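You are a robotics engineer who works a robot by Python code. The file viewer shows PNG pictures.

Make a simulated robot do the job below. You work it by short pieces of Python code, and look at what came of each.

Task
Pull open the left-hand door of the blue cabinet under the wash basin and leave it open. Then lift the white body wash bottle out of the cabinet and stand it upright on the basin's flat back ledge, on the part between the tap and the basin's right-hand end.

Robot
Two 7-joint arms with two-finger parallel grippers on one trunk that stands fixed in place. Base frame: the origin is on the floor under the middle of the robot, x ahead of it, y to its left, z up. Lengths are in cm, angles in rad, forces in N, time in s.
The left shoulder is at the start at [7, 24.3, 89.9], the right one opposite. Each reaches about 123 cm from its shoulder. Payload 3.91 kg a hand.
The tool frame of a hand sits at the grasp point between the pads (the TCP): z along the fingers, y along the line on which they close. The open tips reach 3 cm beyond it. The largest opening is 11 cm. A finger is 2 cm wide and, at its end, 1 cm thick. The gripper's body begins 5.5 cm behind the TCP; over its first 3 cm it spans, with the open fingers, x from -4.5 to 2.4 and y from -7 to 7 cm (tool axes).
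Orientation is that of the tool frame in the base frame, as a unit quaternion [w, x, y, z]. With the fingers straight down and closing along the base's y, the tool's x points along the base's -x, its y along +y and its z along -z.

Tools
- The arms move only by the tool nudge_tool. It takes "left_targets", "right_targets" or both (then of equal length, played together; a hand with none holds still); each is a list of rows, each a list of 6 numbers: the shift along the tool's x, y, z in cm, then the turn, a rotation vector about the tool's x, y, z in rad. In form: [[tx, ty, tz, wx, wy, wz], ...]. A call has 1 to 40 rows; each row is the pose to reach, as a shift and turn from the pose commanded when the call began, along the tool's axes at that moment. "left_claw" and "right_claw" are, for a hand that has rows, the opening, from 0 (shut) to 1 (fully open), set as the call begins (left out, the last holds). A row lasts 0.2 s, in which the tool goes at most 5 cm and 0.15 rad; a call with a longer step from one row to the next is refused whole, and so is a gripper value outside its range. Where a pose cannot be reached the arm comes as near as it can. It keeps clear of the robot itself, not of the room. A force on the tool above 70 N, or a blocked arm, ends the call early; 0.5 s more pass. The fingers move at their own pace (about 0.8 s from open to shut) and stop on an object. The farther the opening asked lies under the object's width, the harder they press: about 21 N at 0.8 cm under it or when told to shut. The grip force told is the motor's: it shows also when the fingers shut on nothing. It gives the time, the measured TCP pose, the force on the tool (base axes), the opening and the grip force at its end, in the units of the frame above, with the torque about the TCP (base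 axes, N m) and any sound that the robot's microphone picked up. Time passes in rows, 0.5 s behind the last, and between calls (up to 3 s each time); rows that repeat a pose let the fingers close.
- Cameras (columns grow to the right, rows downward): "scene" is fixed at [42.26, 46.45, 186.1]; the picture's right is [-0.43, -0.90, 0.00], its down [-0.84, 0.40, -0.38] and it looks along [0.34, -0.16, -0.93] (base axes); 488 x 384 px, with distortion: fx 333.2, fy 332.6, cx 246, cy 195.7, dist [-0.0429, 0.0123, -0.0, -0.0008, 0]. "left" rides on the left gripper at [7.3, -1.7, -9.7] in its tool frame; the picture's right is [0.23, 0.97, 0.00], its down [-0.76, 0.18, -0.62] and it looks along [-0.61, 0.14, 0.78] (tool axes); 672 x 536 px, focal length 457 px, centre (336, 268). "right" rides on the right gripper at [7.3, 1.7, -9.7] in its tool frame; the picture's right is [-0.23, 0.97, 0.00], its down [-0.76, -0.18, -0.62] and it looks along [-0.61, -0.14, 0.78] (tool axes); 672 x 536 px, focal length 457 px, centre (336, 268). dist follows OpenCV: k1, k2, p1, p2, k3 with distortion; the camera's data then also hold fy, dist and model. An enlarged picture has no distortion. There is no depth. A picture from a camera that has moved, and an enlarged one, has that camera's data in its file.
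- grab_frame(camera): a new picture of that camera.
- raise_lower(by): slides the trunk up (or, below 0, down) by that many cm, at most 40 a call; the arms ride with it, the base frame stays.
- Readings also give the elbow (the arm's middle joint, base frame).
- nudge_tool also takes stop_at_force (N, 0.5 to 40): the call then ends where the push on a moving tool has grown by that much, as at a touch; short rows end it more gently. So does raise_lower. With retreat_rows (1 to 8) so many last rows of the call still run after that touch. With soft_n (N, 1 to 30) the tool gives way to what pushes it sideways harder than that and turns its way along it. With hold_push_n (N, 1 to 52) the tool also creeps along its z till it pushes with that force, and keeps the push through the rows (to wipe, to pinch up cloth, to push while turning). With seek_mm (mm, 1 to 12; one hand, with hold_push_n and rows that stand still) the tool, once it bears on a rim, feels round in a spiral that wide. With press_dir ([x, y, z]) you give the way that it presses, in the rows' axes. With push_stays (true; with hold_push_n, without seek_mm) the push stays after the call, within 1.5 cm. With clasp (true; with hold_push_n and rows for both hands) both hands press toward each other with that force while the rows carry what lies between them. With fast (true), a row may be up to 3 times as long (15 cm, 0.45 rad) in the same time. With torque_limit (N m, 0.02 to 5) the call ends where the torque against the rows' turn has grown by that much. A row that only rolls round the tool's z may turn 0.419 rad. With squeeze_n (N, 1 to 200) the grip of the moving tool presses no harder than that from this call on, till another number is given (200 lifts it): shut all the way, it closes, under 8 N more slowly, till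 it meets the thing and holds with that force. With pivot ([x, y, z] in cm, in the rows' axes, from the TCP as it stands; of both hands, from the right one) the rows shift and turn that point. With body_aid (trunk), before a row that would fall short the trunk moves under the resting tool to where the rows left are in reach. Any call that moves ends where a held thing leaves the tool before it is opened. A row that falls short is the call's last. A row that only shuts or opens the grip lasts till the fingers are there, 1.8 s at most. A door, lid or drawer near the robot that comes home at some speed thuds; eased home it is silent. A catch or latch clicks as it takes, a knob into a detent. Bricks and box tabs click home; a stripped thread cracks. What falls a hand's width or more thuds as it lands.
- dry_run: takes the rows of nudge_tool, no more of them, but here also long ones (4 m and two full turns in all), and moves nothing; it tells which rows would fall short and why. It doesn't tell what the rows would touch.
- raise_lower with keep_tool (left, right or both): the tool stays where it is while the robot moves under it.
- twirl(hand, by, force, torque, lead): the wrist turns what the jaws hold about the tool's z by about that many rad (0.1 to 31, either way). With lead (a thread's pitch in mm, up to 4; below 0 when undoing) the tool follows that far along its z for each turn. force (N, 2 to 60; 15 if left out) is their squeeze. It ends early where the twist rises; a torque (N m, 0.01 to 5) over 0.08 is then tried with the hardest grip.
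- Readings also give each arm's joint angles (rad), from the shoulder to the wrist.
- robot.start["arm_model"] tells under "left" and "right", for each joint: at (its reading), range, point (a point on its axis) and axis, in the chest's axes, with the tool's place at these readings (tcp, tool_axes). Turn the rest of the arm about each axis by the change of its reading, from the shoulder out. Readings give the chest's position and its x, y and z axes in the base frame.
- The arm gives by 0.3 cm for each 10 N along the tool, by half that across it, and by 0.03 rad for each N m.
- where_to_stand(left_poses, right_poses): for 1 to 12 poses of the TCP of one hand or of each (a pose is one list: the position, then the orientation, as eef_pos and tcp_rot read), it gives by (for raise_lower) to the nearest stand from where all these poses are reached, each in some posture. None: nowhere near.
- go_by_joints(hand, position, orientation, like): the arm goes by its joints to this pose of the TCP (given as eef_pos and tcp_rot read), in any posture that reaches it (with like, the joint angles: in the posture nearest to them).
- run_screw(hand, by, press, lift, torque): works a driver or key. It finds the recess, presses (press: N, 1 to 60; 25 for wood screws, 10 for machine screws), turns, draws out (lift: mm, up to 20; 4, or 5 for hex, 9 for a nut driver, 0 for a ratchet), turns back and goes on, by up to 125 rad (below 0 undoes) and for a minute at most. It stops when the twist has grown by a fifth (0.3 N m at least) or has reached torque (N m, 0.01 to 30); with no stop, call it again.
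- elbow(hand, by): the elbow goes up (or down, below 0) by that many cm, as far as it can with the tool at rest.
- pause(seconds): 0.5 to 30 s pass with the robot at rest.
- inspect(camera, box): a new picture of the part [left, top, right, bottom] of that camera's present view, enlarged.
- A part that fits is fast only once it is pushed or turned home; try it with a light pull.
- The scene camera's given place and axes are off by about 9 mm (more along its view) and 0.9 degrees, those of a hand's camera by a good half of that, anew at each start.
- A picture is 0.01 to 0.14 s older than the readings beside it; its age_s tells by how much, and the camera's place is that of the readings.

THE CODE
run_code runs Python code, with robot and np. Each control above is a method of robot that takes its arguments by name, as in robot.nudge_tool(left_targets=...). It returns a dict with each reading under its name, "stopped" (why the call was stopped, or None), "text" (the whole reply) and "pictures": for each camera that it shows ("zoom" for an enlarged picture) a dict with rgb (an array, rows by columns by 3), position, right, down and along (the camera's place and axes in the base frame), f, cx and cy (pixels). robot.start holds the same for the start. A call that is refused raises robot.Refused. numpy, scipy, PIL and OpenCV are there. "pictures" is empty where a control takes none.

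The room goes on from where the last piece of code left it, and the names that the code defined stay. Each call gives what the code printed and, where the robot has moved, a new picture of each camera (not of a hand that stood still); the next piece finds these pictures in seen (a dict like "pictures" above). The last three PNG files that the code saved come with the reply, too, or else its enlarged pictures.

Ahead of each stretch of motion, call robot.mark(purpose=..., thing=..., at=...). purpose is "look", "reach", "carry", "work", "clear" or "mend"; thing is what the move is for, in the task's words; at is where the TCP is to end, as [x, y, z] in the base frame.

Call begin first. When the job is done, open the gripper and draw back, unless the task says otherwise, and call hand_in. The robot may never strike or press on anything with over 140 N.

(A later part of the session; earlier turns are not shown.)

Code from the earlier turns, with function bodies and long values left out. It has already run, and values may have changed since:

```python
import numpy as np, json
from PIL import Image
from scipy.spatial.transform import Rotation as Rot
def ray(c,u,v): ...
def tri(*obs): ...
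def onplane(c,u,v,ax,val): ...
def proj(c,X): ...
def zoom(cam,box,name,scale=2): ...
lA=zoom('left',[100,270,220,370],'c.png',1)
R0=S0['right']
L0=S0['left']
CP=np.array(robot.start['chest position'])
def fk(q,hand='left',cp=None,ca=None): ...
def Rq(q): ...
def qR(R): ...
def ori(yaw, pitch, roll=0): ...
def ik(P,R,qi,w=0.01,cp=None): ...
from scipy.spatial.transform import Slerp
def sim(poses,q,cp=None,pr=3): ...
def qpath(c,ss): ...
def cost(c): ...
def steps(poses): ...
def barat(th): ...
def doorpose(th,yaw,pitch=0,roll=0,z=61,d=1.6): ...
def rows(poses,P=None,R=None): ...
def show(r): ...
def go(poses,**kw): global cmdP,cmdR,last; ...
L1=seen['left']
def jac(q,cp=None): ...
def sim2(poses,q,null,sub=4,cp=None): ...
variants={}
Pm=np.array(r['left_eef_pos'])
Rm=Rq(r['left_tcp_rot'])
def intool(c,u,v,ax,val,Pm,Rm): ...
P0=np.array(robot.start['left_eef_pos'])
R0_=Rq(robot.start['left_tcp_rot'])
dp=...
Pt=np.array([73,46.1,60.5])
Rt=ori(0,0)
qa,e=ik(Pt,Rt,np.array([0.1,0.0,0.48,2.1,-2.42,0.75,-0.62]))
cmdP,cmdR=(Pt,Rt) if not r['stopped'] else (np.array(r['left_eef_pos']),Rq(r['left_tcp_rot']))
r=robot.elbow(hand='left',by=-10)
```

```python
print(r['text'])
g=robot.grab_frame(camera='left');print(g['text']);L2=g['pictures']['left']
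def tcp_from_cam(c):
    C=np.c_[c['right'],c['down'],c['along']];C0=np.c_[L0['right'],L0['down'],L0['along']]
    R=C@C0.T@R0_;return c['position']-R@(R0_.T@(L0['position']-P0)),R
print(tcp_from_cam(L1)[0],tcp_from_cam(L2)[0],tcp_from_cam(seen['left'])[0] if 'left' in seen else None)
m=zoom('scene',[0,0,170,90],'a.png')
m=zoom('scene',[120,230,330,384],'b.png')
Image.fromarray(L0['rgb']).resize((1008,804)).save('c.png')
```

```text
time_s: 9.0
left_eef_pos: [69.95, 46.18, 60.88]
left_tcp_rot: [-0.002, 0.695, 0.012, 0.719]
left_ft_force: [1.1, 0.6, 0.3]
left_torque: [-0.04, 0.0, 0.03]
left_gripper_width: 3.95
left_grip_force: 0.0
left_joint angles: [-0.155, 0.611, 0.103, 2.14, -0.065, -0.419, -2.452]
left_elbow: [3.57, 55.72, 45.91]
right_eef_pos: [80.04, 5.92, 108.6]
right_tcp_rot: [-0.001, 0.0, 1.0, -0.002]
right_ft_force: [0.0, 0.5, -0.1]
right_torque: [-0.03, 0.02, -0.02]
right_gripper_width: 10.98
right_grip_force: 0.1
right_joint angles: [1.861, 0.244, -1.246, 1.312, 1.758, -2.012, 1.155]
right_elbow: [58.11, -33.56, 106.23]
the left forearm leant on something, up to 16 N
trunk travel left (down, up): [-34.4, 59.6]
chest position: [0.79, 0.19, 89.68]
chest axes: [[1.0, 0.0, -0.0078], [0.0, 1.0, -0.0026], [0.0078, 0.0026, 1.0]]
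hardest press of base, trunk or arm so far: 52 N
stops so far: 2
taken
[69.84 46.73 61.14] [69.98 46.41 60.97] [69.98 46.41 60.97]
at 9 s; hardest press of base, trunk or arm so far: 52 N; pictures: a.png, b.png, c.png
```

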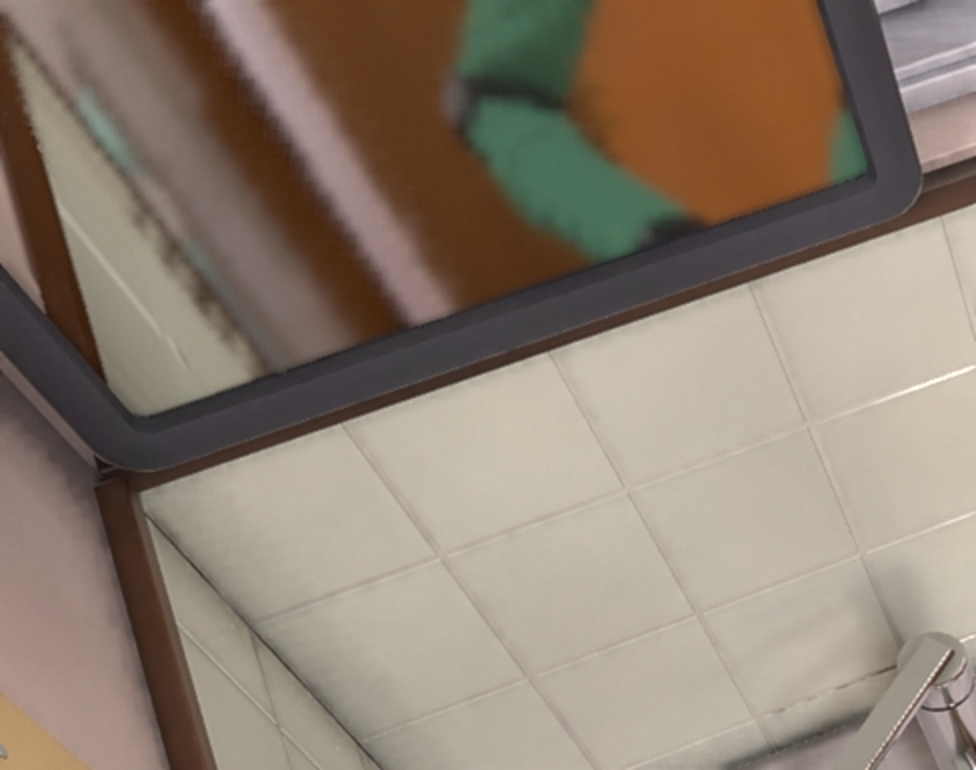

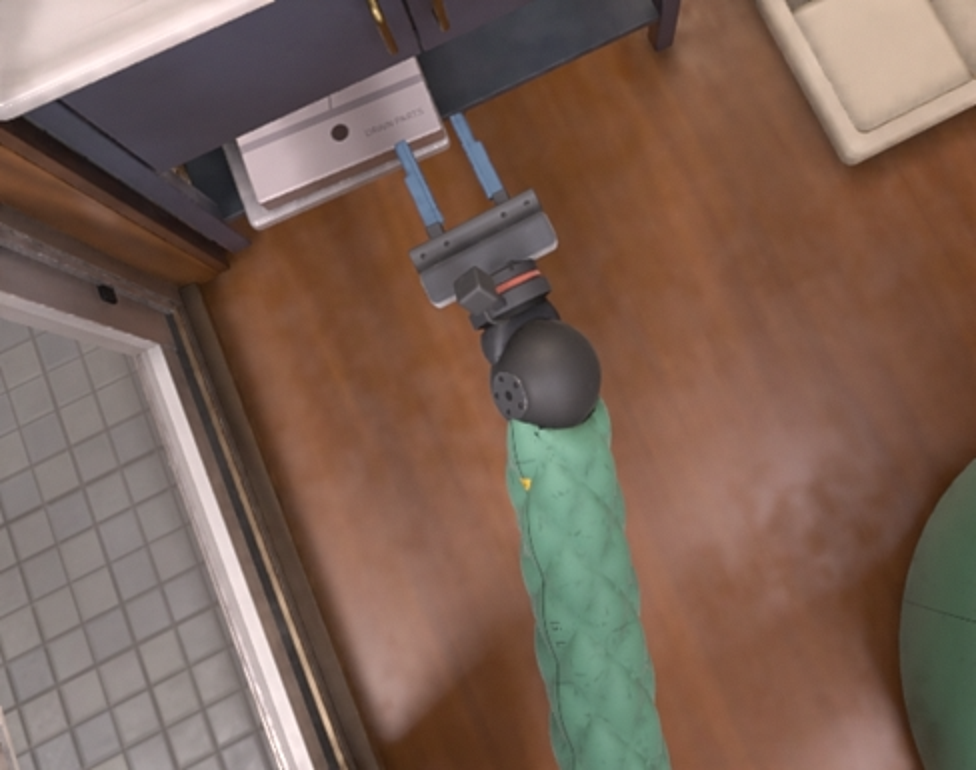

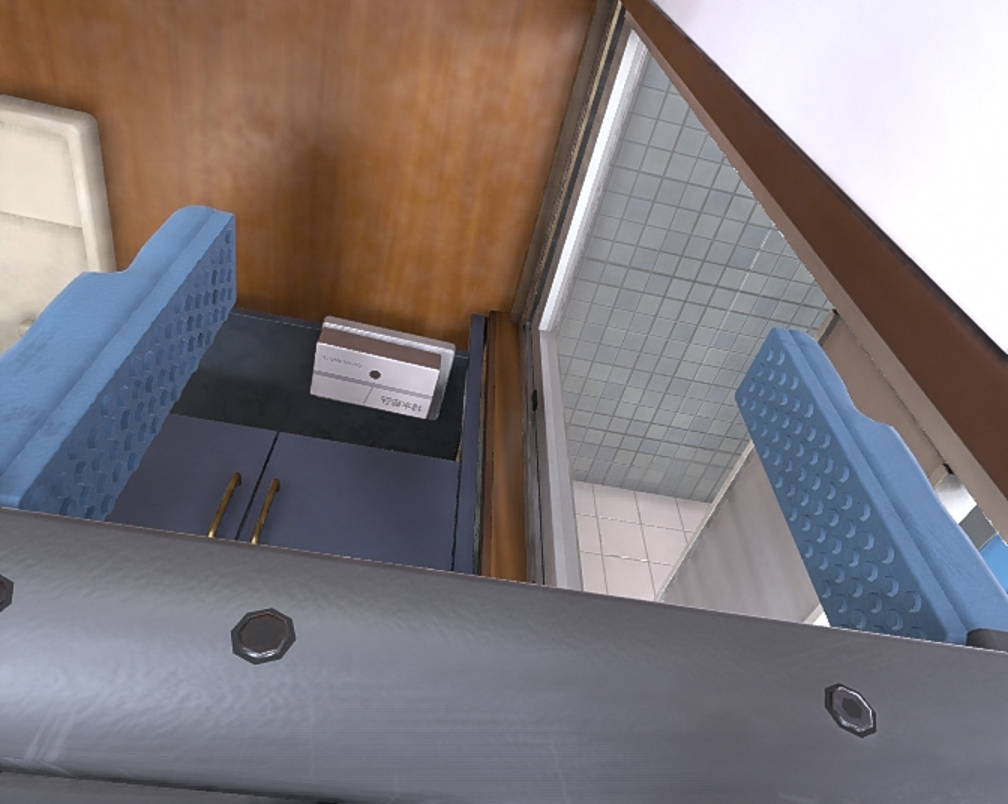

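```python
qc=np.array(r['left_joint angles']);pc,Tc,_=fk(qc)
for n in ('mid0','mid0.005','mid0.02','lim0.02','lim0.1','edge0.05'):
    q=qc.copy();print(n)
    for h in np.arange(1,33,1.):
        q=sim2([(pc,Tc)],q,variants[n],cp=CP+[0,0,h])[-1]
        if h%8==0: print('  ',h,q,fk(q,cp=CP+[0,0,h])[2][3])
print(robot.where_to_stand(left_poses=[[80.2,46.1,60.5]+qR(ori(0,0)),[58.5,69,60.5]+qR(ori(-10,0)),[98,58,55]+qR(ori(5,5)),[116,27,90]+qR(ori(-10,5))])['text'])
```

```text
mid0
   8.0 [-0.19  0.52  0.1   2.04 -0.14 -0.27 -2.47] [ 1.77 51.26 51.12]
   16.0 [-0.2   0.42  0.1   1.91 -0.2  -0.12 -2.5 ] [ 0.67 46.88 56.98]
   24.0 [-0.2   0.34  0.11  1.76 -0.24  0.03 -2.54] [ 0.66 42.72 63.27]
   32.0 [-0.17  0.27  0.12  1.6  -0.27  0.18 -2.58] [ 1.81 39.05 69.95]
mid0.005
   8.0 [-0.2   0.57  0.06  2.04 -0.31 -0.29 -2.26] [ 1.84 53.76 52.65]
   16.0 [-0.21  0.48  0.06  1.91 -0.55 -0.14 -2.11] [ 0.71 49.25 58.15]
   24.0 [-0.2   0.32  0.12  1.76 -0.75  0.04 -2.04] [ 0.71 41.93 62.99]
   32.0 [-0.15  0.16  0.24  1.6  -0.85  0.25 -2.1 ] [ 2.63 33.62 68.64]
mid0.02
   8.0 [-0.2   0.74 -0.06  2.04 -0.68 -0.37 -1.77] [ 2.86 60.54 57.76]
   16.0 [-0.19  0.73 -0.15  1.91 -1.11 -0.36 -1.36] [ 2.76 59.88 65.18]
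   24.0 [-0.15  0.76 -0.31  1.76 -1.46 -0.45 -0.97] [ 4.61 60.71 73.77]
   32.0 [-0.03  0.82 -0.58  1.6  -1.59 -0.64 -0.73] [ 9.18 62.45 83.41]
lim0.02
   8.0 [-0.2   0.56  0.06  2.04 -0.29 -0.28 -2.29] [ 1.82 53.4  52.41]
   16.0 [-0.21  0.47  0.06  1.91 -0.5  -0.14 -2.17] [ 0.69 48.88 57.95]
   24.0 [-0.2   0.33  0.12  1.76 -0.69  0.03 -2.1 ] [ 0.7  42.05 63.03]
   32.0 [-0.15  0.17  0.23  1.6  -0.81  0.24 -2.13] [ 2.53 34.11 68.73]
lim0.1
   8.0 [-0.2   0.72 -0.04  2.04 -0.65 -0.36 -1.82] [ 2.67 59.75 57.08]
   16.0 [-0.21  0.64 -0.08  1.91 -1.03 -0.28 -1.5 ] [ 1.72 56.5  62.57]
   24.0 [-0.18  0.23  0.21  1.76 -1.42  0.14 -1.45] [ 1.26 37.12 61.5 ]
   32.0 [-0.12  0.05  0.35  1.6  -1.16  0.35 -1.88] [ 4.1  28.52 67.89]
edge0.05
   8.0 [-0.19  0.52  0.1   2.04 -0.14 -0.27 -2.47] [ 1.77 51.26 51.12]
   16.0 [-0.2   0.42  0.1   1.91 -0.2  -0.12 -2.5 ] [ 0.67 46.88 56.98]
   24.0 [-0.2   0.34  0.11  1.76 -0.24  0.03 -2.54] [ 0.66 42.72 63.27]
   32.0 [-0.17  0.27  0.12  1.6  -0.27  0.18 -2.58] [ 1.81 39.05 69.95]
by: 0.0
at 9 s; hardest press of base, trunk or arm so far: 52 N; pictures: scene
```

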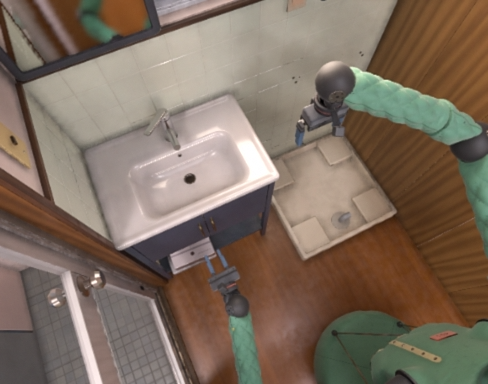

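```python
robot.mark(purpose='mend',thing='left elbow, off the side wall (trunk up)',at=cmdP.tolist())
r=robot.raise_lower(by=6,keep_tool='left');show(r);last=r
if not r['stopped'] and r['left_elbow'][1]<54.5:
    r=robot.raise_lower(by=22,keep_tool='left');show(r);last=r
```

```text
stopped None
left_eef_pos [69.89, 46.05, 60.88]
left_tcp_rot [-0.001, 0.695, 0.01, 0.719]
left_ft_force [-0.4, 0.5, 0.2]
left_torque [0.02, 0.01, -0.02]
left_gripper_width 3.95
left_grip_force 0.0
left_joint angles [-0.185, 0.538, 0.098, 2.065, -0.117, -0.312, -2.475]
left_elbow [2.11, 52.38, 49.5]
chest position [0.67, 0.34, 95.68]
right_eef_pos [80.11, 6.08, 114.5]
> trunk travel left (down, up): [-40.4, 53.6]
> hardest press of base, trunk or arm so far: 52 N
> stops so far: 2
stopped None
left_eef_pos [69.85, 46.16, 60.91]
left_tcp_rot [-0.002, 0.695, 0.012, 0.719]
left_ft_force [-1.0, -0.5, 0.0]
left_torque [0.0, 0.01, 0.02]
left_gripper_width 3.95
left_grip_force 0.0
left_joint angles [-0.187, 0.305, 0.113, 1.682, -0.232, 0.103, -2.578]
left_elbow [1.1, 40.88, 66.8]
chest position [0.77, 0.21, 117.76]
right_eef_pos [80.03, 5.99, 136.68]
> trunk travel left (down, up): [-62.4, 31.6]
> hardest press of base, trunk or arm so far: 52 N
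> stops so far: 2
at 15 s; hardest press of base, trunk or arm so far: 52 N; pictures: scene, right
```

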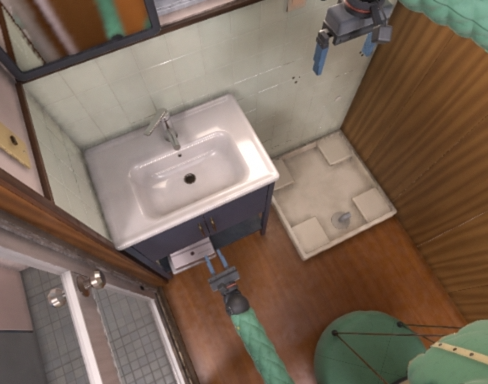

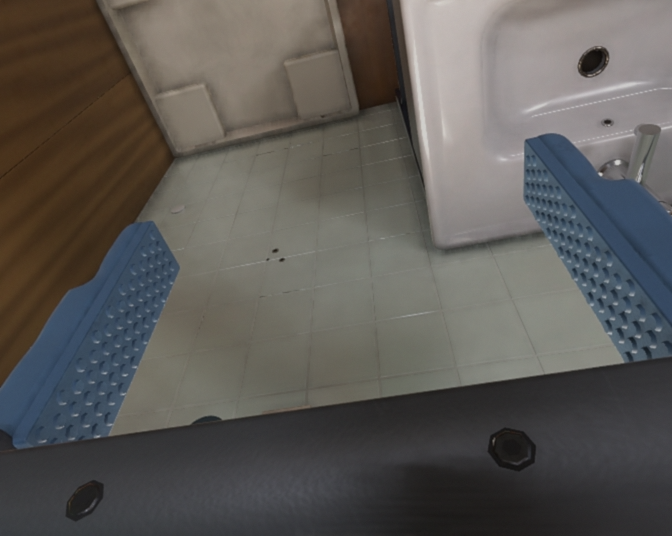

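```python
qc=np.array(r['left_joint angles']);cp=np.array(r['chest position'])
H=np.array([84.0,70.3]);B0=np.array([81.6,46.1])
def line(a,b,n):
    sl=Slerp([0,1],Rot.from_matrix([a[1],b[1]]))
    return [(np.array(a[0])+(np.array(b[0])-np.array(a[0]))*s,sl(s).as_matrix()) for s in np.linspace(0,1,n+1)[1:]]
for y0,y1,pit in ((0,-10,0),(0,0,0),(-10,-10,0),(-10,-5,-10),(-15,-5,-15),(0,-5,-15)):
    dp=line((cmdP,cmdR),doorpose(0,y0,pit,z=60.5),6)+[doorpose(th,y0+(y1-y0)*th/80,pit,z=60.5) for th in np.linspace(4,80,20)]
    o=sim2(dp,qc,variants['edge0.05'],cp=cp);print(y0,y1,pit,[fk(o[i],cp=cp)[2][3] for i in (5,10,15,20,25)],o[5],o[-1])
rB=zoom('right',[390,0,672,280],'a.png',1)
sF=zoom('scene',[140,80,290,200],'b.png')
lD=zoom('left',[270,0,540,260],'c.png',1)
```

```text
0 -10 0 [array([11.49, 42.82, 67.08]), array([ 3.56, 46.6 , 68.54]), array([-2.54, 51.18, 71.71]), array([-5.75, 55.99, 75.71]), array([-5.41, 60.56, 79.47])] [ 0.02  0.35  0.01  1.48 -0.23  0.07 -2.56] [-0.4   0.72  0.18  1.49 -0.08  0.49 -2.34]
0 0 0 [array([11.49, 42.82, 67.08]), array([ 3.48, 44.49, 67.64]), array([-2.82, 47.38, 69.76]), array([-6.44, 51.14, 72.67]), array([-6.75, 55.35, 75.55])] [ 0.02  0.35  0.01  1.48 -0.23  0.07 -2.56] [-0.39  0.59  0.26  1.56 -0.1   0.34 -2.41]
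-10 -10 0 [array([12.33, 50.62, 70.74]), array([ 4.34, 52.23, 71.44]), array([-1.9 , 54.59, 73.74]), array([-5.35, 57.5 , 76.77]), array([-5.39, 60.71, 79.6 ])] [ 0.04  0.52 -0.14  1.44 -0.17  0.18 -2.45] [-0.4   0.73  0.17  1.49 -0.06  0.49 -2.35]
-10 -5 -10 [array([13.05, 45.22, 68.19]), array([ 4.96, 46.05, 68.21]), array([-1.22, 47.84, 69.68]), array([-4.59, 50.5 , 71.79]), array([-4.61, 53.8 , 73.83])] [ 0.05  0.4  -0.03  1.36 -0.21  0.41 -2.52] [-0.34  0.56  0.27  1.45 -0.1   0.6  -2.43]
-15 -5 -15 [array([14.48, 45.97, 68.71]), array([ 6.16, 46.35, 68.31]), array([-0.09, 47.48, 69.33]), array([-3.45, 49.47, 70.96]), array([-3.44, 52.21, 72.53])] [ 0.08  0.42 -0.05  1.28 -0.2   0.58 -2.5 ] [-0.3   0.52  0.29  1.4  -0.08  0.7  -2.47]
0 -5 -15 [array([13.84, 35.46, 65.23]), array([ 5.87, 37.51, 65.27]), array([-0.18, 41.12, 66.79]), array([-3.37, 45.61, 69.06]), array([-3.12, 50.52, 71.46])] [ 0.06  0.2   0.17  1.34 -0.29  0.44 -2.65] [-0.29  0.48  0.33  1.4  -0.18  0.71 -2.4 ]
at 15 s; hardest press of base, trunk or arm so far: 52 N; pictures: a.png, b.png, c.png
```

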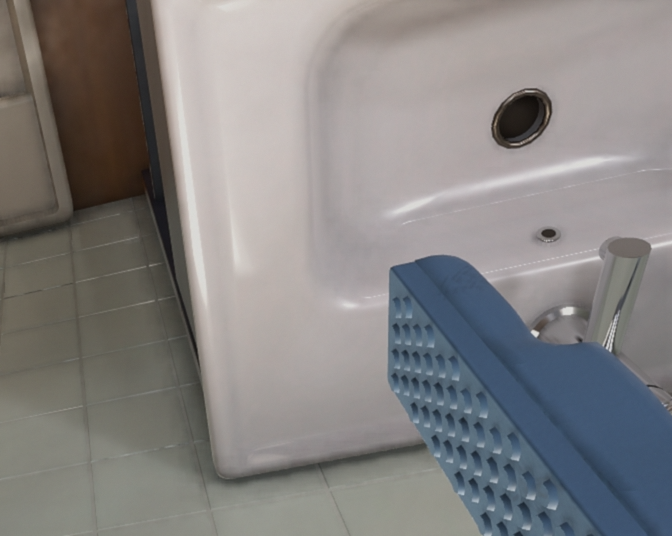

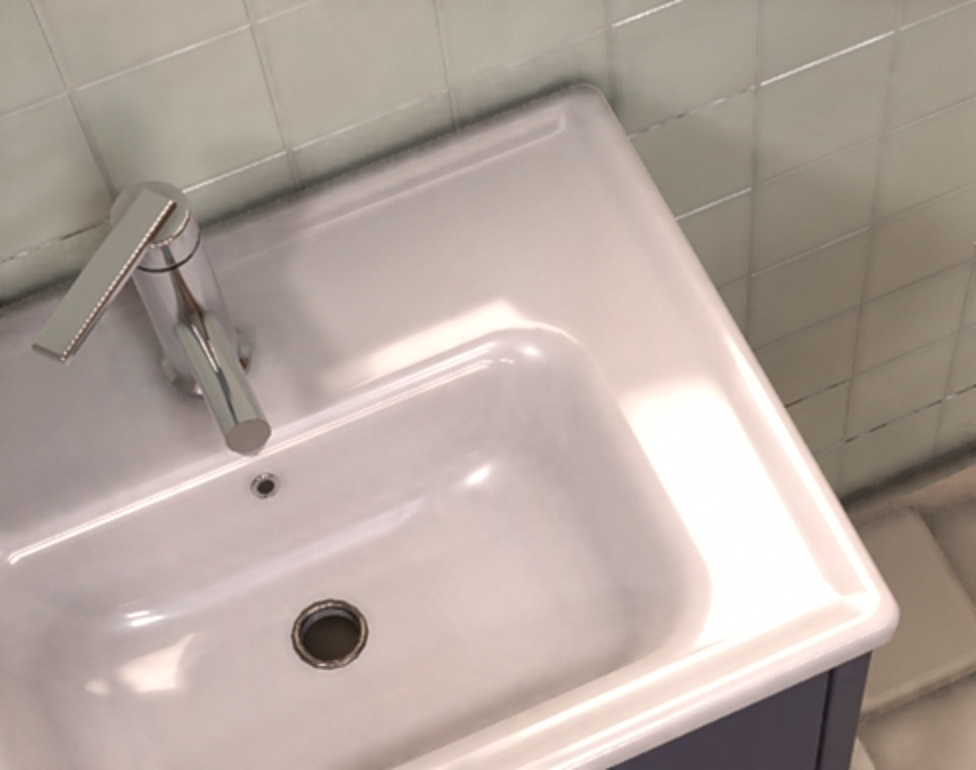

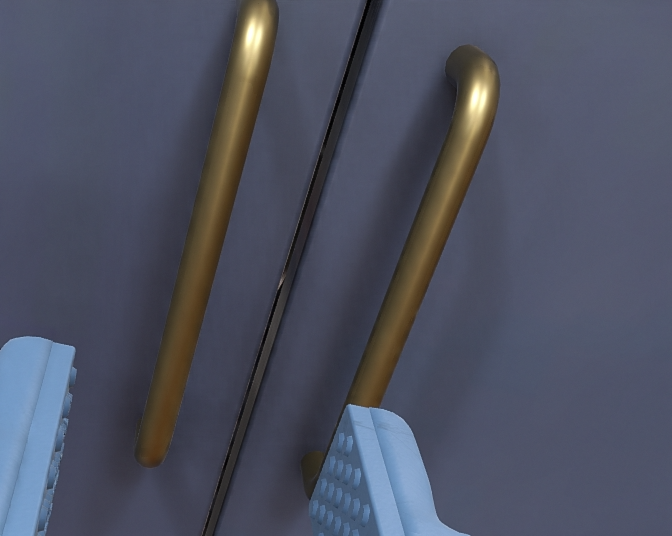

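```python
print('drain',tri((sF,330,634),(rB,521,118)),'overflow',tri((sF,264,485),(rB,548,234)),'spout',tri((sF,248,435),(rB,629,247)))
print('tap base',tri((sF,206,358),(rB,566,336)),'BR corner',tri((sF,598,87),(rB,222,476),(R0,468,374)),'bowl corner',tri((sF,565,338),(rB,322,305)))
print('bar',onplane(lD,205,250,0,81.6),onplane(lD,430,250,0,81.6),'leg base',onplane(lD,465,65,1,onplane(lD,430,250,0,81.6)[1]))
G=(np.array([80.0,46.0,60.5]),ori(0,0))
robot.mark(purpose='reach',thing='handle of the left-hand cabinet door',at=G[0].tolist())
r=go(line((cmdP,cmdR),G,6),stop_at_force=8)
```

```text
drain (array([100.79,  42.53,  69.5 ]), [0.16, 0.16]) overflow (array([108.15,  42.62,  76.24]), [0.22, 0.22]) spout (array([104.74,  42.67,  87.35]), [0.23, 0.23])
tap base (array([114.83,  42.76,  80.99]), [0.45, 0.45]) BR corner (array([123.07,  13.9 ,  80.61]), [0.59, 0.47, 0.27]) bowl corner (array([107.59,  23.39,  80.5 ]), [0.64, 0.64])
bar [81.6  46.2  60.76] [81.6  41.2  62.02] leg base [84.38 41.2  65.49]
stopped None
left_eef_pos [79.88, 46.13, 60.82]
left_tcp_rot [0.0, 0.707, 0.001, 0.708]
left_ft_force [0.7, 0.5, -0.6]
left_torque [0.03, 0.03, -0.01]
left_gripper_width 3.95
left_grip_force 0.1
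left_joint angles [0.0, 0.349, 0.023, 1.518, -0.264, 0.065, -2.531]
left_elbow [10.74, 42.88, 67.05]
chest position [0.91, 0.26, 117.71]
right_eef_pos [80.02, 5.95, 136.68]
> left joints allow a turn about the tool's z of: [1.396, -6.283]
> trunk travel left (down, up): [-62.4, 31.6]
> hardest press of base, trunk or arm so far: 52 N
> stops so far: 2
at 20 s; hardest press of base, trunk or arm so far: 52 N; pictures: scene, left
```

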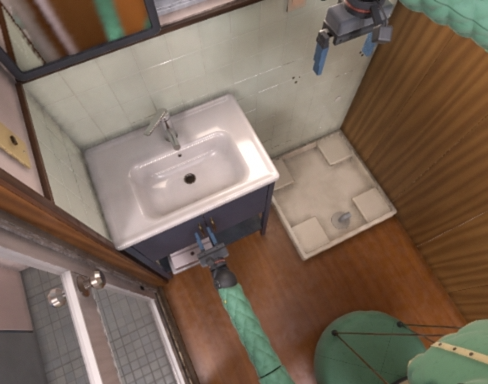

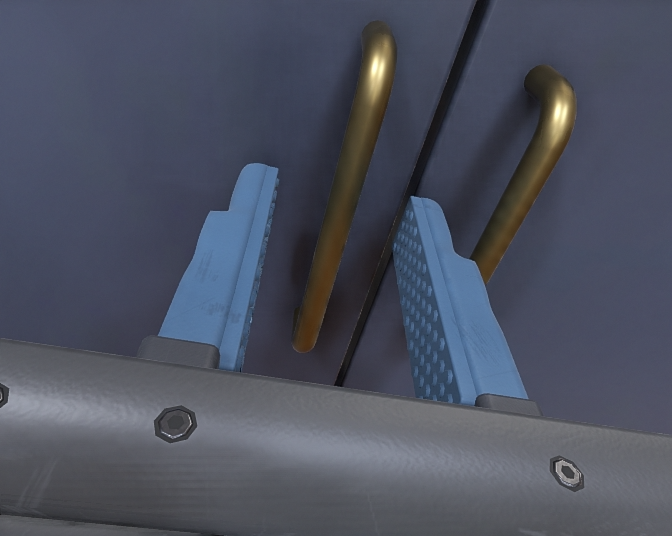

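```python
L3=seen['left'];Pm=np.array(r['left_eef_pos']);Rm=Rq(r['left_tcp_rot'])
print(tcp_from_cam(L3)[0])
print('L bottom',tri((L3,304,345),(lD,151,456),(lA,464,268)))
print('R leg base',tri((L3,541,83),(lD,465,65)))
for x in (81,81.5,82,82.5):
    print(x,onplane(L3,347,190,0,x),onplane(L3,520,200,0,x),onplane(lD,205,250,0,x),onplane(lD,430,250,0,x))
for x in (83.5,84,84.5,85): print(x,onplane(L3,447,90,0,x),onplane(lD,332,130,0,x))
sG=zoom('scene',[180,205,240,255],'a.png')
```

```text
[79.81 46.33 60.91]
L bottom (array([82.5 , 46.23, 54.52]), [0.22, 0.1, 0.29])
R leg base (array([83.28, 41.5 , 65.6 ]), [0.01, 0.01])
81 [81.   46.28 62.33] [81.   41.63 63.11] [81.   46.24 60.95] [81.   41.39 62.18]
81.5 [81.5  46.21 62.07] [81.5  41.34 62.89] [81.5  46.2  60.79] [81.5  41.23 62.05]
82 [82.   46.13 61.8 ] [82.   41.05 62.66] [82.   46.16 60.62] [82.   41.07 61.91]
82.5 [82.5  46.05 61.54] [82.5  40.76 62.43] [82.5  46.12 60.46] [82.5  40.92 61.78]
83.5 [83.5  43.91 64.78] [83.5  43.88 63.57]
84 [84.   43.76 64.65] [84.   43.79 63.48]
84.5 [84.5  43.61 64.53] [84.5  43.7  63.39]
85 [85.   43.45 64.41] [85.   43.62 63.3 ]
at 20 s; hardest press of base, trunk or arm so far: 52 N; pictures: a.png
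```

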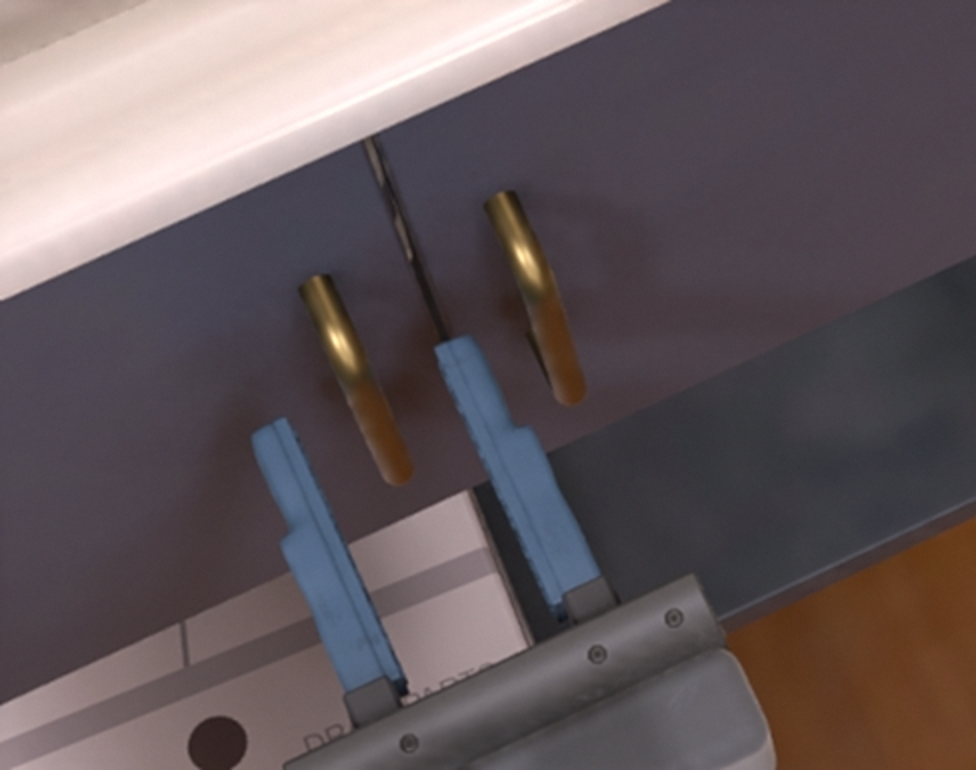

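```python
print('tips',onplane(sG,284,418,2,61.8),onplane(sG,438,346,2,61.8))
print('bar bottom',onplane(sG,399,474,2,55.3),'top base',onplane(sG,315,280,2,65.7),'top bend',onplane(sG,352,372,2,64.8))
print(tri((L3,306,338),(lD,153,449),(sG,398,472)))
print(tri((L3,541,83),(lD,465,65),(sG,500,198)))
```

```text
tips [82.14 48.43 61.8 ] [82.2  44.21 61.8 ]
bar bottom [81.51 46.39 55.3 ] top base [83.81 46.34 65.7 ] top bend [81.54 46.43 64.8 ]
(array([81.57, 46.25, 55.51]), [0.23, 0.15, 0.15])
(array([83.81, 41.34, 65.54]), [0.09, 0.02, 0.06])
at 20 s; hardest press of base, trunk or arm so far: 52 N; pictures: none, as the robot has not moved
```

```python
H=np.array([84.6,70.1]);B0=np.array([82.1,45.9])
def dpz(th,yaw=None): return doorpose(th,-th/20 if yaw is None else yaw,z=60.5,d=1.45)
G=dpz(0)
r=go([G,G,G],left_claw=0.0)
print(r['left_gripper_width'])
if not r['stopped'] and 0.4<r['left_gripper_width']<1.3:
    robot.mark(purpose='work',thing='left-hand door of the blue cabinet',at=dpz(82)[0].round(1).tolist())
    r=go([dpz(t) for t in (1,2.5,5,8,11,14,17,20,23,25)])
```

```text
stopped None
left_eef_pos [80.42, 46.23, 60.75]
left_tcp_rot [-0.002, 0.705, 0.0, 0.709]
left_ft_force [-0.5, 3.8, 0.9]
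left_torque [-0.1, 0.03, 0.07]
left_gripper_width 0.9
left_grip_force 20.3
left_joint angles [0.012, 0.344, 0.023, 1.506, -0.271, 0.068, -2.534]
left_elbow [11.21, 42.39, 66.87]
chest position [0.91, 0.3, 117.71]
right_eef_pos [79.99, 6.03, 136.68]
> left joints allow a turn about the tool's z of: [1.396, -6.283]
> trunk travel left (down, up): [-62.4, 31.6]
> hardest press of base, trunk or arm so far: 52 N
> stops so far: 2
0.9
stopped None
left_eef_pos [70.74, 49.33, 60.84]
left_tcp_rot [0.004, 0.706, -0.008, 0.708]
left_ft_force [3.2, 5.3, -0.3]
left_torque [0.06, 0.13, 0.13]
left_gripper_width 0.91
left_grip_force 21.2
left_joint angles [-0.18, 0.4, 0.087, 1.653, -0.272, 0.103, -2.471]
left_elbow [1.82, 45.56, 68.17]
chest position [0.83, 0.45, 117.76]
right_eef_pos [80.03, 5.99, 136.66]
> left joints allow a turn about the tool's z of: [1.396, -6.283]
> trunk travel left (down, up): [-62.4, 31.6]
> hardest press of base, trunk or arm so far: 52 N
> stops so far: 2
at 23 s; hardest press of base, trunk or arm so far: 52 N; pictures: scene, left
```

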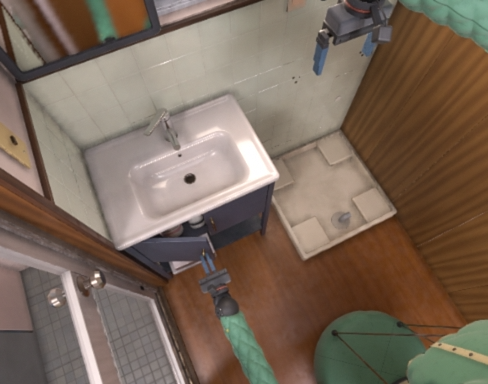

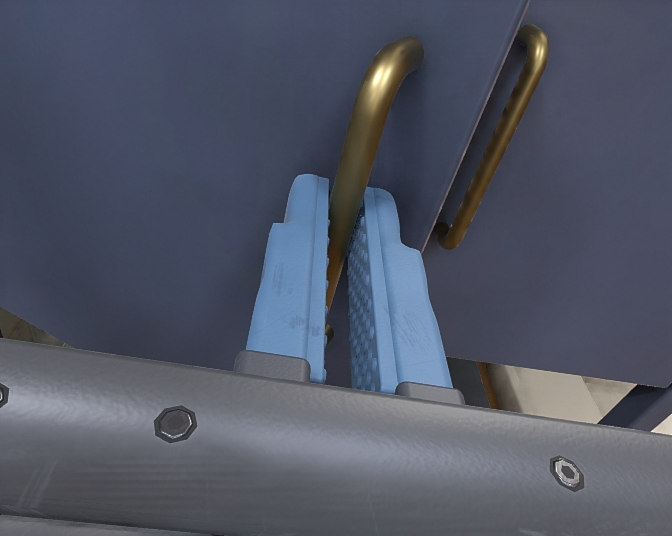

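```python
L4=seen['left']
H=H+[0,0.15];B0=B0+[0,0.15]
r=go([dpz(t) for t in np.linspace(28,62,11)])
zoom('scene',[130,195,240,295],'a.png');
```

```text
stopped stopped in row 4 (left hand): the arm was blocked (hand on something outside); the commanded pose is now the measured one
left_eef_pos [67.84, 51.26, 60.88]
left_tcp_rot [0.008, 0.707, -0.013, 0.707]
left_ft_force [-3.1, -3.6, -0.7]
left_torque [0.09, -0.01, -0.08]
left_gripper_width 0.9
left_grip_force 20.6
left_joint angles [-0.243, 0.445, 0.105, 1.682, -0.152, 0.134, -2.543]
left_elbow [-1.09, 48.02, 69.69]
chest position [1.3, 0.19, 117.89]
right_eef_pos [80.23, 5.94, 136.72]
> left joints allow a turn about the tool's z of: [1.396, -6.283]
> the left forearm leant on something, up to 51 N
> trunk travel left (down, up): [-62.4, 31.6]
> hardest press of base, trunk or arm so far: 52 N
> stops so far: 3
> stopped in row 4 (left hand): the arm was blocked (hand on something outside); the commanded pose is now the measured one
at 24 s; hardest press of base, trunk or arm so far: 52 N; pictures: scene, left, a.png
```

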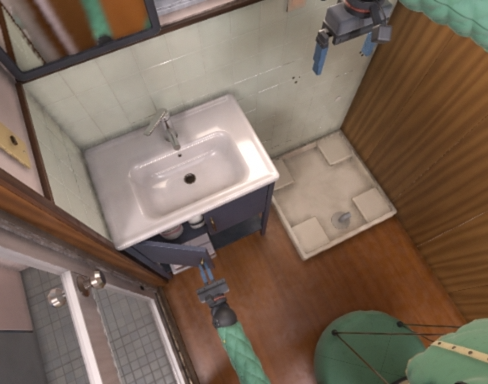

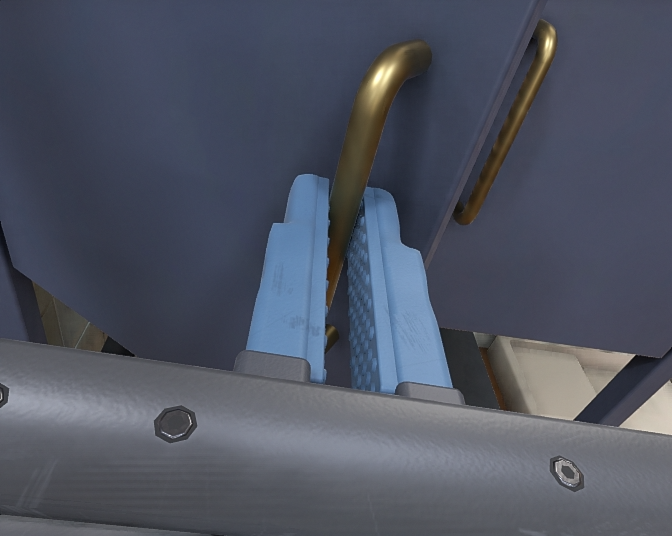

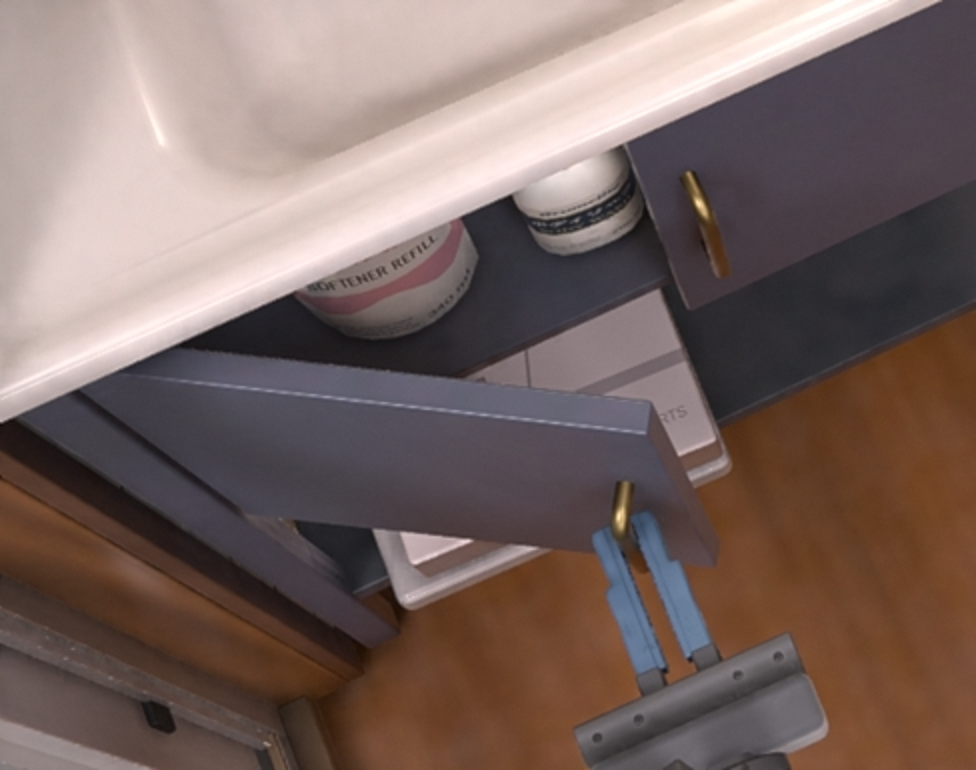

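```python
L5=seen['left']
qc=np.array(r['left_joint angles']);cp=np.array([0.85,0.3,117.76]);pc,Tc,_=fk(qc,cp=cp);print(pc,r['chest axes'])
def swivel(q,d,n,cp):
    p0,T0,_=fk(q,cp=cp);out=[];prev=None
    for i in range(n):
        _,_,J=jac(q,cp);v=np.linalg.svd(J)[2][-1]
        if prev is None:
            dy=fk(q+1e-3*v,cp=cp)[2][3][1]-fk(q,cp=cp)[2][3][1]
            if dy*d<0: v=-v
        elif v@prev<0: v=-v
        prev=v;q=sim2([(p0,T0)],q+abs(d)*v,variants['mid0'],cp=cp)[-1];out.append(q)
    return out
sw=swivel(qc,-0.2,16,cp)
for q in sw: print(q,fk(q,cp=cp)[2][3])
dp=[dpz(t) for t in np.linspace(34,86,14)]
for k in (None,6,9,11):
  for h in (0,10,16,22):
    q=qc if k is None else sw[k]
    for hh in range(1,h+1): q=sim2([(pc,Tc)],q,variants['edge0.05'],cp=cp+[0,0,hh])[-1]
    c=cp+[0,0,h];o=sim2(dp,q,variants['edge0.05'],cp=c)
    print(k,h,fk(q,cp=c)[2][3],[fk(o[i],cp=c)[2][3] for i in (4,9,13)],o[-1])
sH=zoom('scene',[155,200,225,255],'a.png')
m=zoom('scene',[0,0,170,90],'b.png')
m=zoom('scene',[130,250,400,384],'c.png')
```

```text
[67.12 51.39 61.81] [[0.9999, -0.0011, -0.0113], [0.001, 1.0, -0.0021], [0.0113, 0.0021, 0.9999]]
[-0.24  0.43  0.12  1.68 -0.3   0.14 -2.41] [-1.09 47.26 69.35]
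[-0.24  0.41  0.14  1.68 -0.45  0.15 -2.28] [-1.06 46.4  68.95]
[-0.23  0.39  0.16  1.68 -0.59  0.16 -2.15] [-1.   45.43 68.52]
[-0.23  0.36  0.18  1.68 -0.74  0.17 -2.02] [-0.9  44.28 68.03]
[-0.22  0.33  0.21  1.68 -0.89  0.2  -1.89] [-0.73 42.83 67.45]
[-0.21  0.29  0.24  1.68 -1.04  0.23 -1.78] [-0.41 40.94 66.75]
[-0.2   0.24  0.29  1.68 -1.19  0.29 -1.68] [ 0.15 38.4  65.92]
[-0.18  0.17  0.36  1.68 -1.32  0.36 -1.6 ] [ 1.15 35.07 65.01]
[-0.14  0.09  0.44  1.68 -1.44  0.45 -1.56] [ 2.73 31.07 64.21]
[-0.1   0.01  0.53  1.68 -1.54  0.55 -1.54] [ 4.95 26.75 63.72]
[-0.04 -0.08  0.63  1.68 -1.63  0.66 -1.54] [ 7.73 22.5  63.67]
[ 0.02 -0.15  0.73  1.68 -1.71  0.77 -1.56] [10.96 18.55 64.09]
[ 0.09 -0.22  0.85  1.68 -1.78  0.88 -1.58] [14.51 15.05 64.97]
[ 0.17 -0.29  0.96  1.68 -1.85  0.98 -1.62] [18.27 12.08 66.26]
[ 0.26 -0.34  1.08  1.68 -1.91  1.08 -1.65] [22.14  9.67 67.91]
[ 0.35 -0.37  1.21  1.68 -1.98  1.17 -1.69] [26.05  7.83 69.86]
None 0 [-1.09 48.04 69.73] [array([-4.26, 51.37, 72.18]), array([-6.1 , 55.86, 75.68]), array([-5.02, 59.39, 78.22])] [-0.38  0.69  0.21  1.48 -0.05  0.43 -2.38]
None 10 [ 1.39 43.99 77.6 ] [array([-1.2 , 47.46, 79.47]), array([-2.45, 52.11, 82.21]), array([-0.79, 55.69, 84.26])] [-0.26  0.61  0.15  1.24 -0.1   0.59 -2.43]
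None 16 [ 3.87 41.71 82.56] [array([ 1.62, 45.06, 84.01]), array([ 0.75, 49.69, 86.29]), array([ 2.9 , 53.23, 88.11])] [-0.17  0.55  0.13  1.05 -0.16  0.71 -2.45]
None 22 [ 7.35 39.45 87.76] [array([ 5.51, 42.6 , 88.79]), array([ 5.15, 47.17, 90.67]), array([ 8.17, 50.72, 92.45])] [-0.05  0.5   0.14  0.81 -0.24  0.86 -2.47]
6 0 [ 0.15 38.4  65.92] [array([-2.24, 39.39, 66.57]), array([-3.14, 42.31, 67.69]), array([-1.48, 45.63, 68.68])] [-0.23  0.37  0.55  1.48 -1.    0.63 -1.74]
6 10 [ 4.63 30.58 74.03] [array([ 2.46, 33.43, 74.58]), array([ 1.66, 38.  , 75.63]), array([ 3.47, 42.38, 76.82])] [-0.13  0.3   0.59  1.24 -0.96  0.78 -1.95]
6 16 [ 7.79 28.61 79.8 ] [array([ 5.78, 31.89, 80.16]), array([ 5.1 , 36.94, 81.13]), array([ 7.15, 41.77, 82.48])] [-0.06  0.29  0.61  1.05 -0.94  0.87 -2.08]
6 22 [11.44 28.19 85.94] [array([ 9.66, 31.73, 86.19]), array([ 9.23, 37.11, 87.18]), array([11.81, 42.46, 88.95])] [ 0.04  0.3   0.64  0.81 -0.92  0.98 -2.23]
9 0 [ 4.95 26.75 63.72] [array([ 2.74, 29.43, 64.03]), array([ 1.96, 34.03, 64.73]), array([ 3.51, 38.6 , 65.64])] [-0.12  0.22  0.73  1.48 -1.3   0.81 -1.61]
9 10 [ 7.95 24.68 73.64] [array([ 5.8 , 28.04, 73.76]), array([ 5.04, 33.19, 74.38]), array([ 6.69, 38.23, 75.42])] [-0.06  0.21  0.74  1.24 -1.18  0.88 -1.87]
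9 16 [10.3  24.69 79.73] [array([ 8.27, 28.26, 79.78]), array([ 7.57, 33.67, 80.43]), array([ 9.43, 39.  , 81.68])] [-0.01  0.23  0.74  1.05 -1.11  0.95 -2.03]
9 22 [13.33 25.57 86.01] [array([11.54, 29.25, 86.03]), array([11.03, 34.92, 86.81]), array([13.34, 40.74, 88.53])] [ 0.07  0.26  0.76  0.81 -1.06  1.03 -2.19]
11 0 [10.96 18.55 64.09] [array([ 6.89, 24.09, 63.63]), array([ 5.82, 29.74, 63.9 ]), array([ 7.12, 34.99, 64.67])] [-0.04  0.15  0.84  1.48 -1.43  0.92 -1.58]
11 10 [ 9.7  22.3  73.73] [array([ 7.14, 26.33, 73.66]), array([ 6.36, 31.69, 74.12]), array([ 7.92, 36.96, 75.11])] [-0.03  0.19  0.79  1.24 -1.24  0.92 -1.85]
11 16 [11.28 23.43 79.8 ] [array([ 9.1 , 27.25, 79.74]), array([ 8.38, 32.77, 80.29]), array([10.16, 38.24, 81.52])] [ 0.01  0.21  0.78  1.05 -1.16  0.97 -2.01]
11 22 [13.93 24.85 86.07] [array([12.1 , 28.61, 86.03]), array([11.57, 34.35, 86.74]), array([13.79, 40.29, 88.45])] [ 0.08  0.25  0.79  0.81 -1.1   1.04 -2.18]
at 24 s; hardest press of base, trunk or arm so far: 52 N; pictures: a.png, b.png, c.png
```

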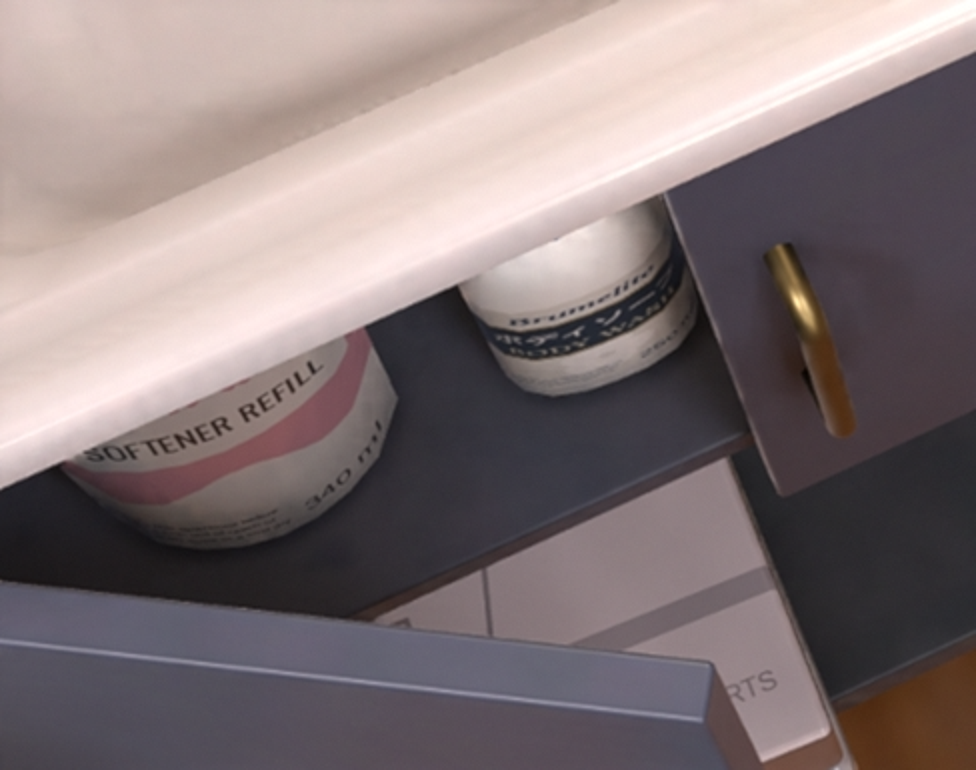

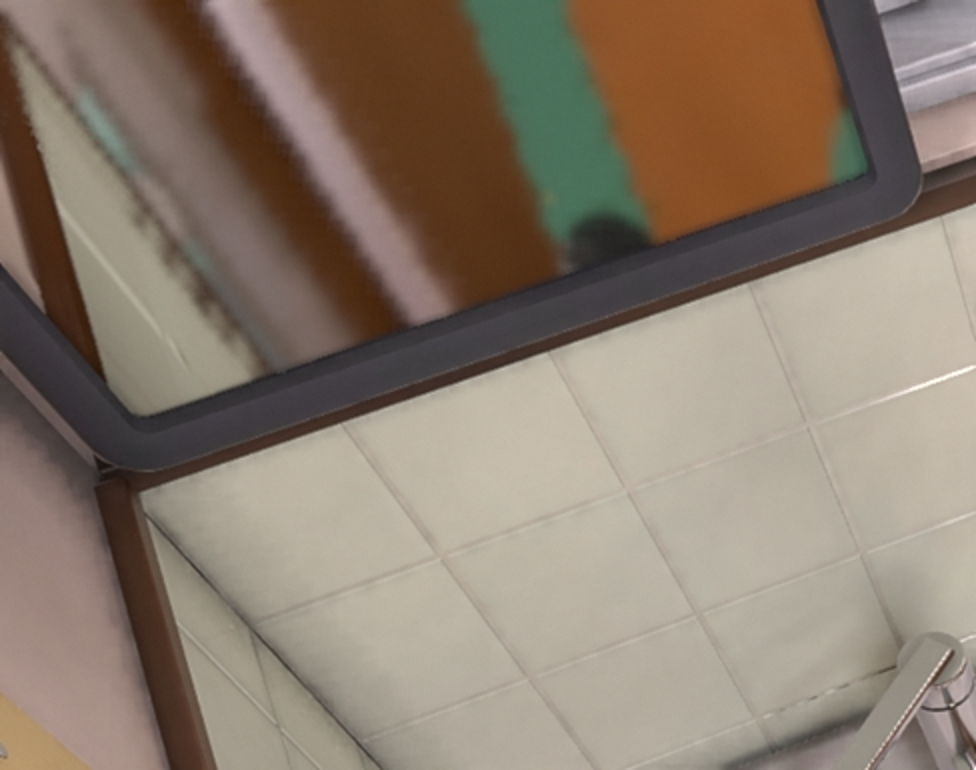

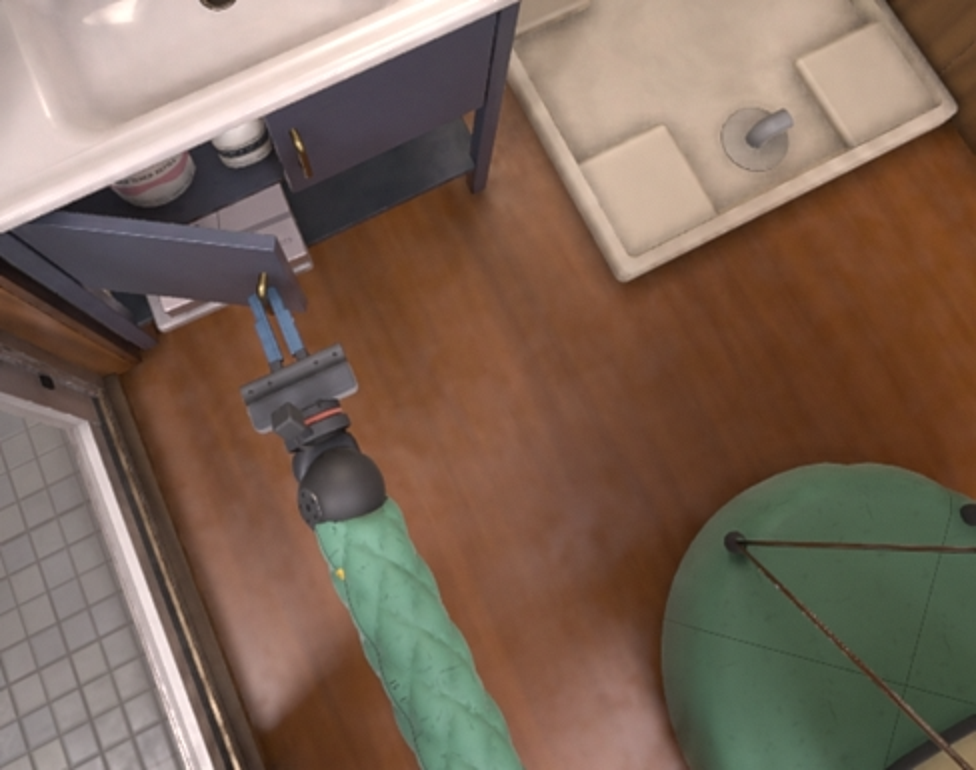

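```python
for z in (45,45.8):
    print(z,'floor edge',onplane(sH,745,432,2,z),onplane(sH,360,612,2,z),'bottle',onplane(sH,520,386,2,z),onplane(sH,560,396,2,z),onplane(sH,625,377,2,z),onplane(sH,685,340,2,z),onplane(sH,697,315,2,z))
    print('pouch',onplane(sH,398,400,2,z),onplane(sH,370,475,2,z),onplane(sH,290,533,2,z),onplane(sH,160,543,2,z))
print('right door corner',onplane(sH,780,494,2,43.9))
def spline(keys,n):
    from scipy.interpolate import PchipInterpolator
    K=np.array(keys,float);d=np.r_[0,np.cumsum(np.maximum(np.linalg.norm(np.diff(K[:,:3],axis=0),axis=1),np.linalg.norm(np.diff(K[:,3:],axis=0),axis=1)*0.45))]
    f=PchipInterpolator(d,K);return [(k[:3],ori(*k[3:])) for k in f(np.linspace(0,d[-1],n+1)[1:])]
dp=[dpz(t) for t in np.linspace(34,82,13)];e=dp[-1][0];print(e)
rt=spline([[*e,-4,0],[53,69,59,-6,0],[52.5,64,58,-18,0],[58,58,57,-22,0],[70,53,57,-20,0]],14)
for k in (None,7,9):
  for h in (0,8,14,22):
    q=qc if k is None else sw[k]
    for hh in range(1,h+1): q=sim2([(pc,Tc)],q,variants['edge0.05'],cp=cp+[0,0,hh])[-1]
    c=cp+[0,0,h];o=sim2(dp+rt,q,variants['edge0.05'],cp=c);E=np.array([fk(x,cp=c)[2][3] for x in o])
    print(k,h,E[:13][E[:13,0].argmin()],E[13:][E[13:,0].argmin()],E[-1],o[-1])
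```

```text
45 floor edge [85.83 43.87 45.  ] [85.67 56.94 45.  ] bottle [90.29 49.7  45.  ] [89.44 48.68 45.  ] [89.13 46.59 45.  ] [89.43 44.4  45.  ] [90.03 43.73 45.  ]
pouch [91.53 53.36 45.  ] [89.63 55.05 45.  ] [88.97 57.99 45.  ] [90.43 61.77 45.  ]
45.8 floor edge [85.58 43.89 45.8 ] [85.43 56.88 45.8 ] bottle [90.02 49.68 45.8 ] [89.17 48.67 45.8 ] [88.86 46.59 45.8 ] [89.17 44.41 45.8 ] [89.76 43.75 45.8 ]
pouch [91.25 53.32 45.8 ] [89.37 55.   45.8 ] [88.71 57.93 45.8 ] [90.15 61.69 45.8 ]
right door corner [83.82 43.65 43.9 ]
[58.84 69.46 60.5 ]
None 0 [-6.1  55.86 75.68] [-9.96 58.25 79.05] [ 5.52 57.77 75.13] [-0.12  0.67 -0.13  1.43 -0.17  0.46 -2.35]
None 8 [-3.34 51.89 80.27] [-6.63 55.53 83.6 ] [ 8.16 53.53 80.13] [-0.06  0.58 -0.14  1.22 -0.23  0.6  -2.39]
None 14 [-0.52 49.6  84.43] [-3.27 53.35 87.17] [11.26 50.16 84.32] [ 0.01  0.51 -0.13  1.03 -0.28  0.72 -2.42]
None 22 [ 4.79 45.32 89.87] [ 3.2  50.06 92.23] [18.38 45.28 91.11] [ 0.15  0.4  -0.07  0.67 -0.38  0.93 -2.48]
7 0 [-1.96 38.98 66.4 ] [-5.9  41.97 68.21] [ 7.01 39.77 65.85] [-0.07  0.26  0.37  1.43 -1.18  0.75 -1.73]
7 8 [ 1.63 35.73 73.1 ] [-2.33 40.32 74.87] [10.4  37.19 73.26] [-0.    0.21  0.42  1.22 -1.14  0.85 -1.92]
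7 14 [ 4.76 34.57 78.64] [ 1.05 39.85 80.22] [13.83 36.35 79.4 ] [ 0.07  0.19  0.45  1.03 -1.11  0.94 -2.06]
7 22 [ 9.75 33.7  86.5 ] [ 7.05 40.69 88.13] [20.62 37.41 88.99] [ 0.2   0.21  0.51  0.67 -1.08  1.08 -2.29]
9 0 [ 1.87 33.   64.56] [-2.57 37.04 66.  ] [ 9.59 34.27 64.59] [-0.01  0.15  0.51  1.43 -1.37  0.88 -1.67]
9 8 [ 4.25 32.05 72.24] [-0.03 37.01 73.58] [12.17 33.79 72.69] [ 0.04  0.14  0.53  1.22 -1.28  0.93 -1.88]
9 14 [ 6.53 32.25 78.2 ] [ 2.58 37.71 79.47] [14.99 34.31 79.14] [ 0.09  0.15  0.54  1.03 -1.22  0.99 -2.04]
9 22 [10.81 32.43 86.36] [ 7.89 39.59 87.8 ] [21.17 36.56 88.93] [ 0.21  0.19  0.58  0.67 -1.15  1.1  -2.28]
at 24 s; hardest press of base, trunk or arm so far: 52 N; pictures: none, as the robot has not moved
```

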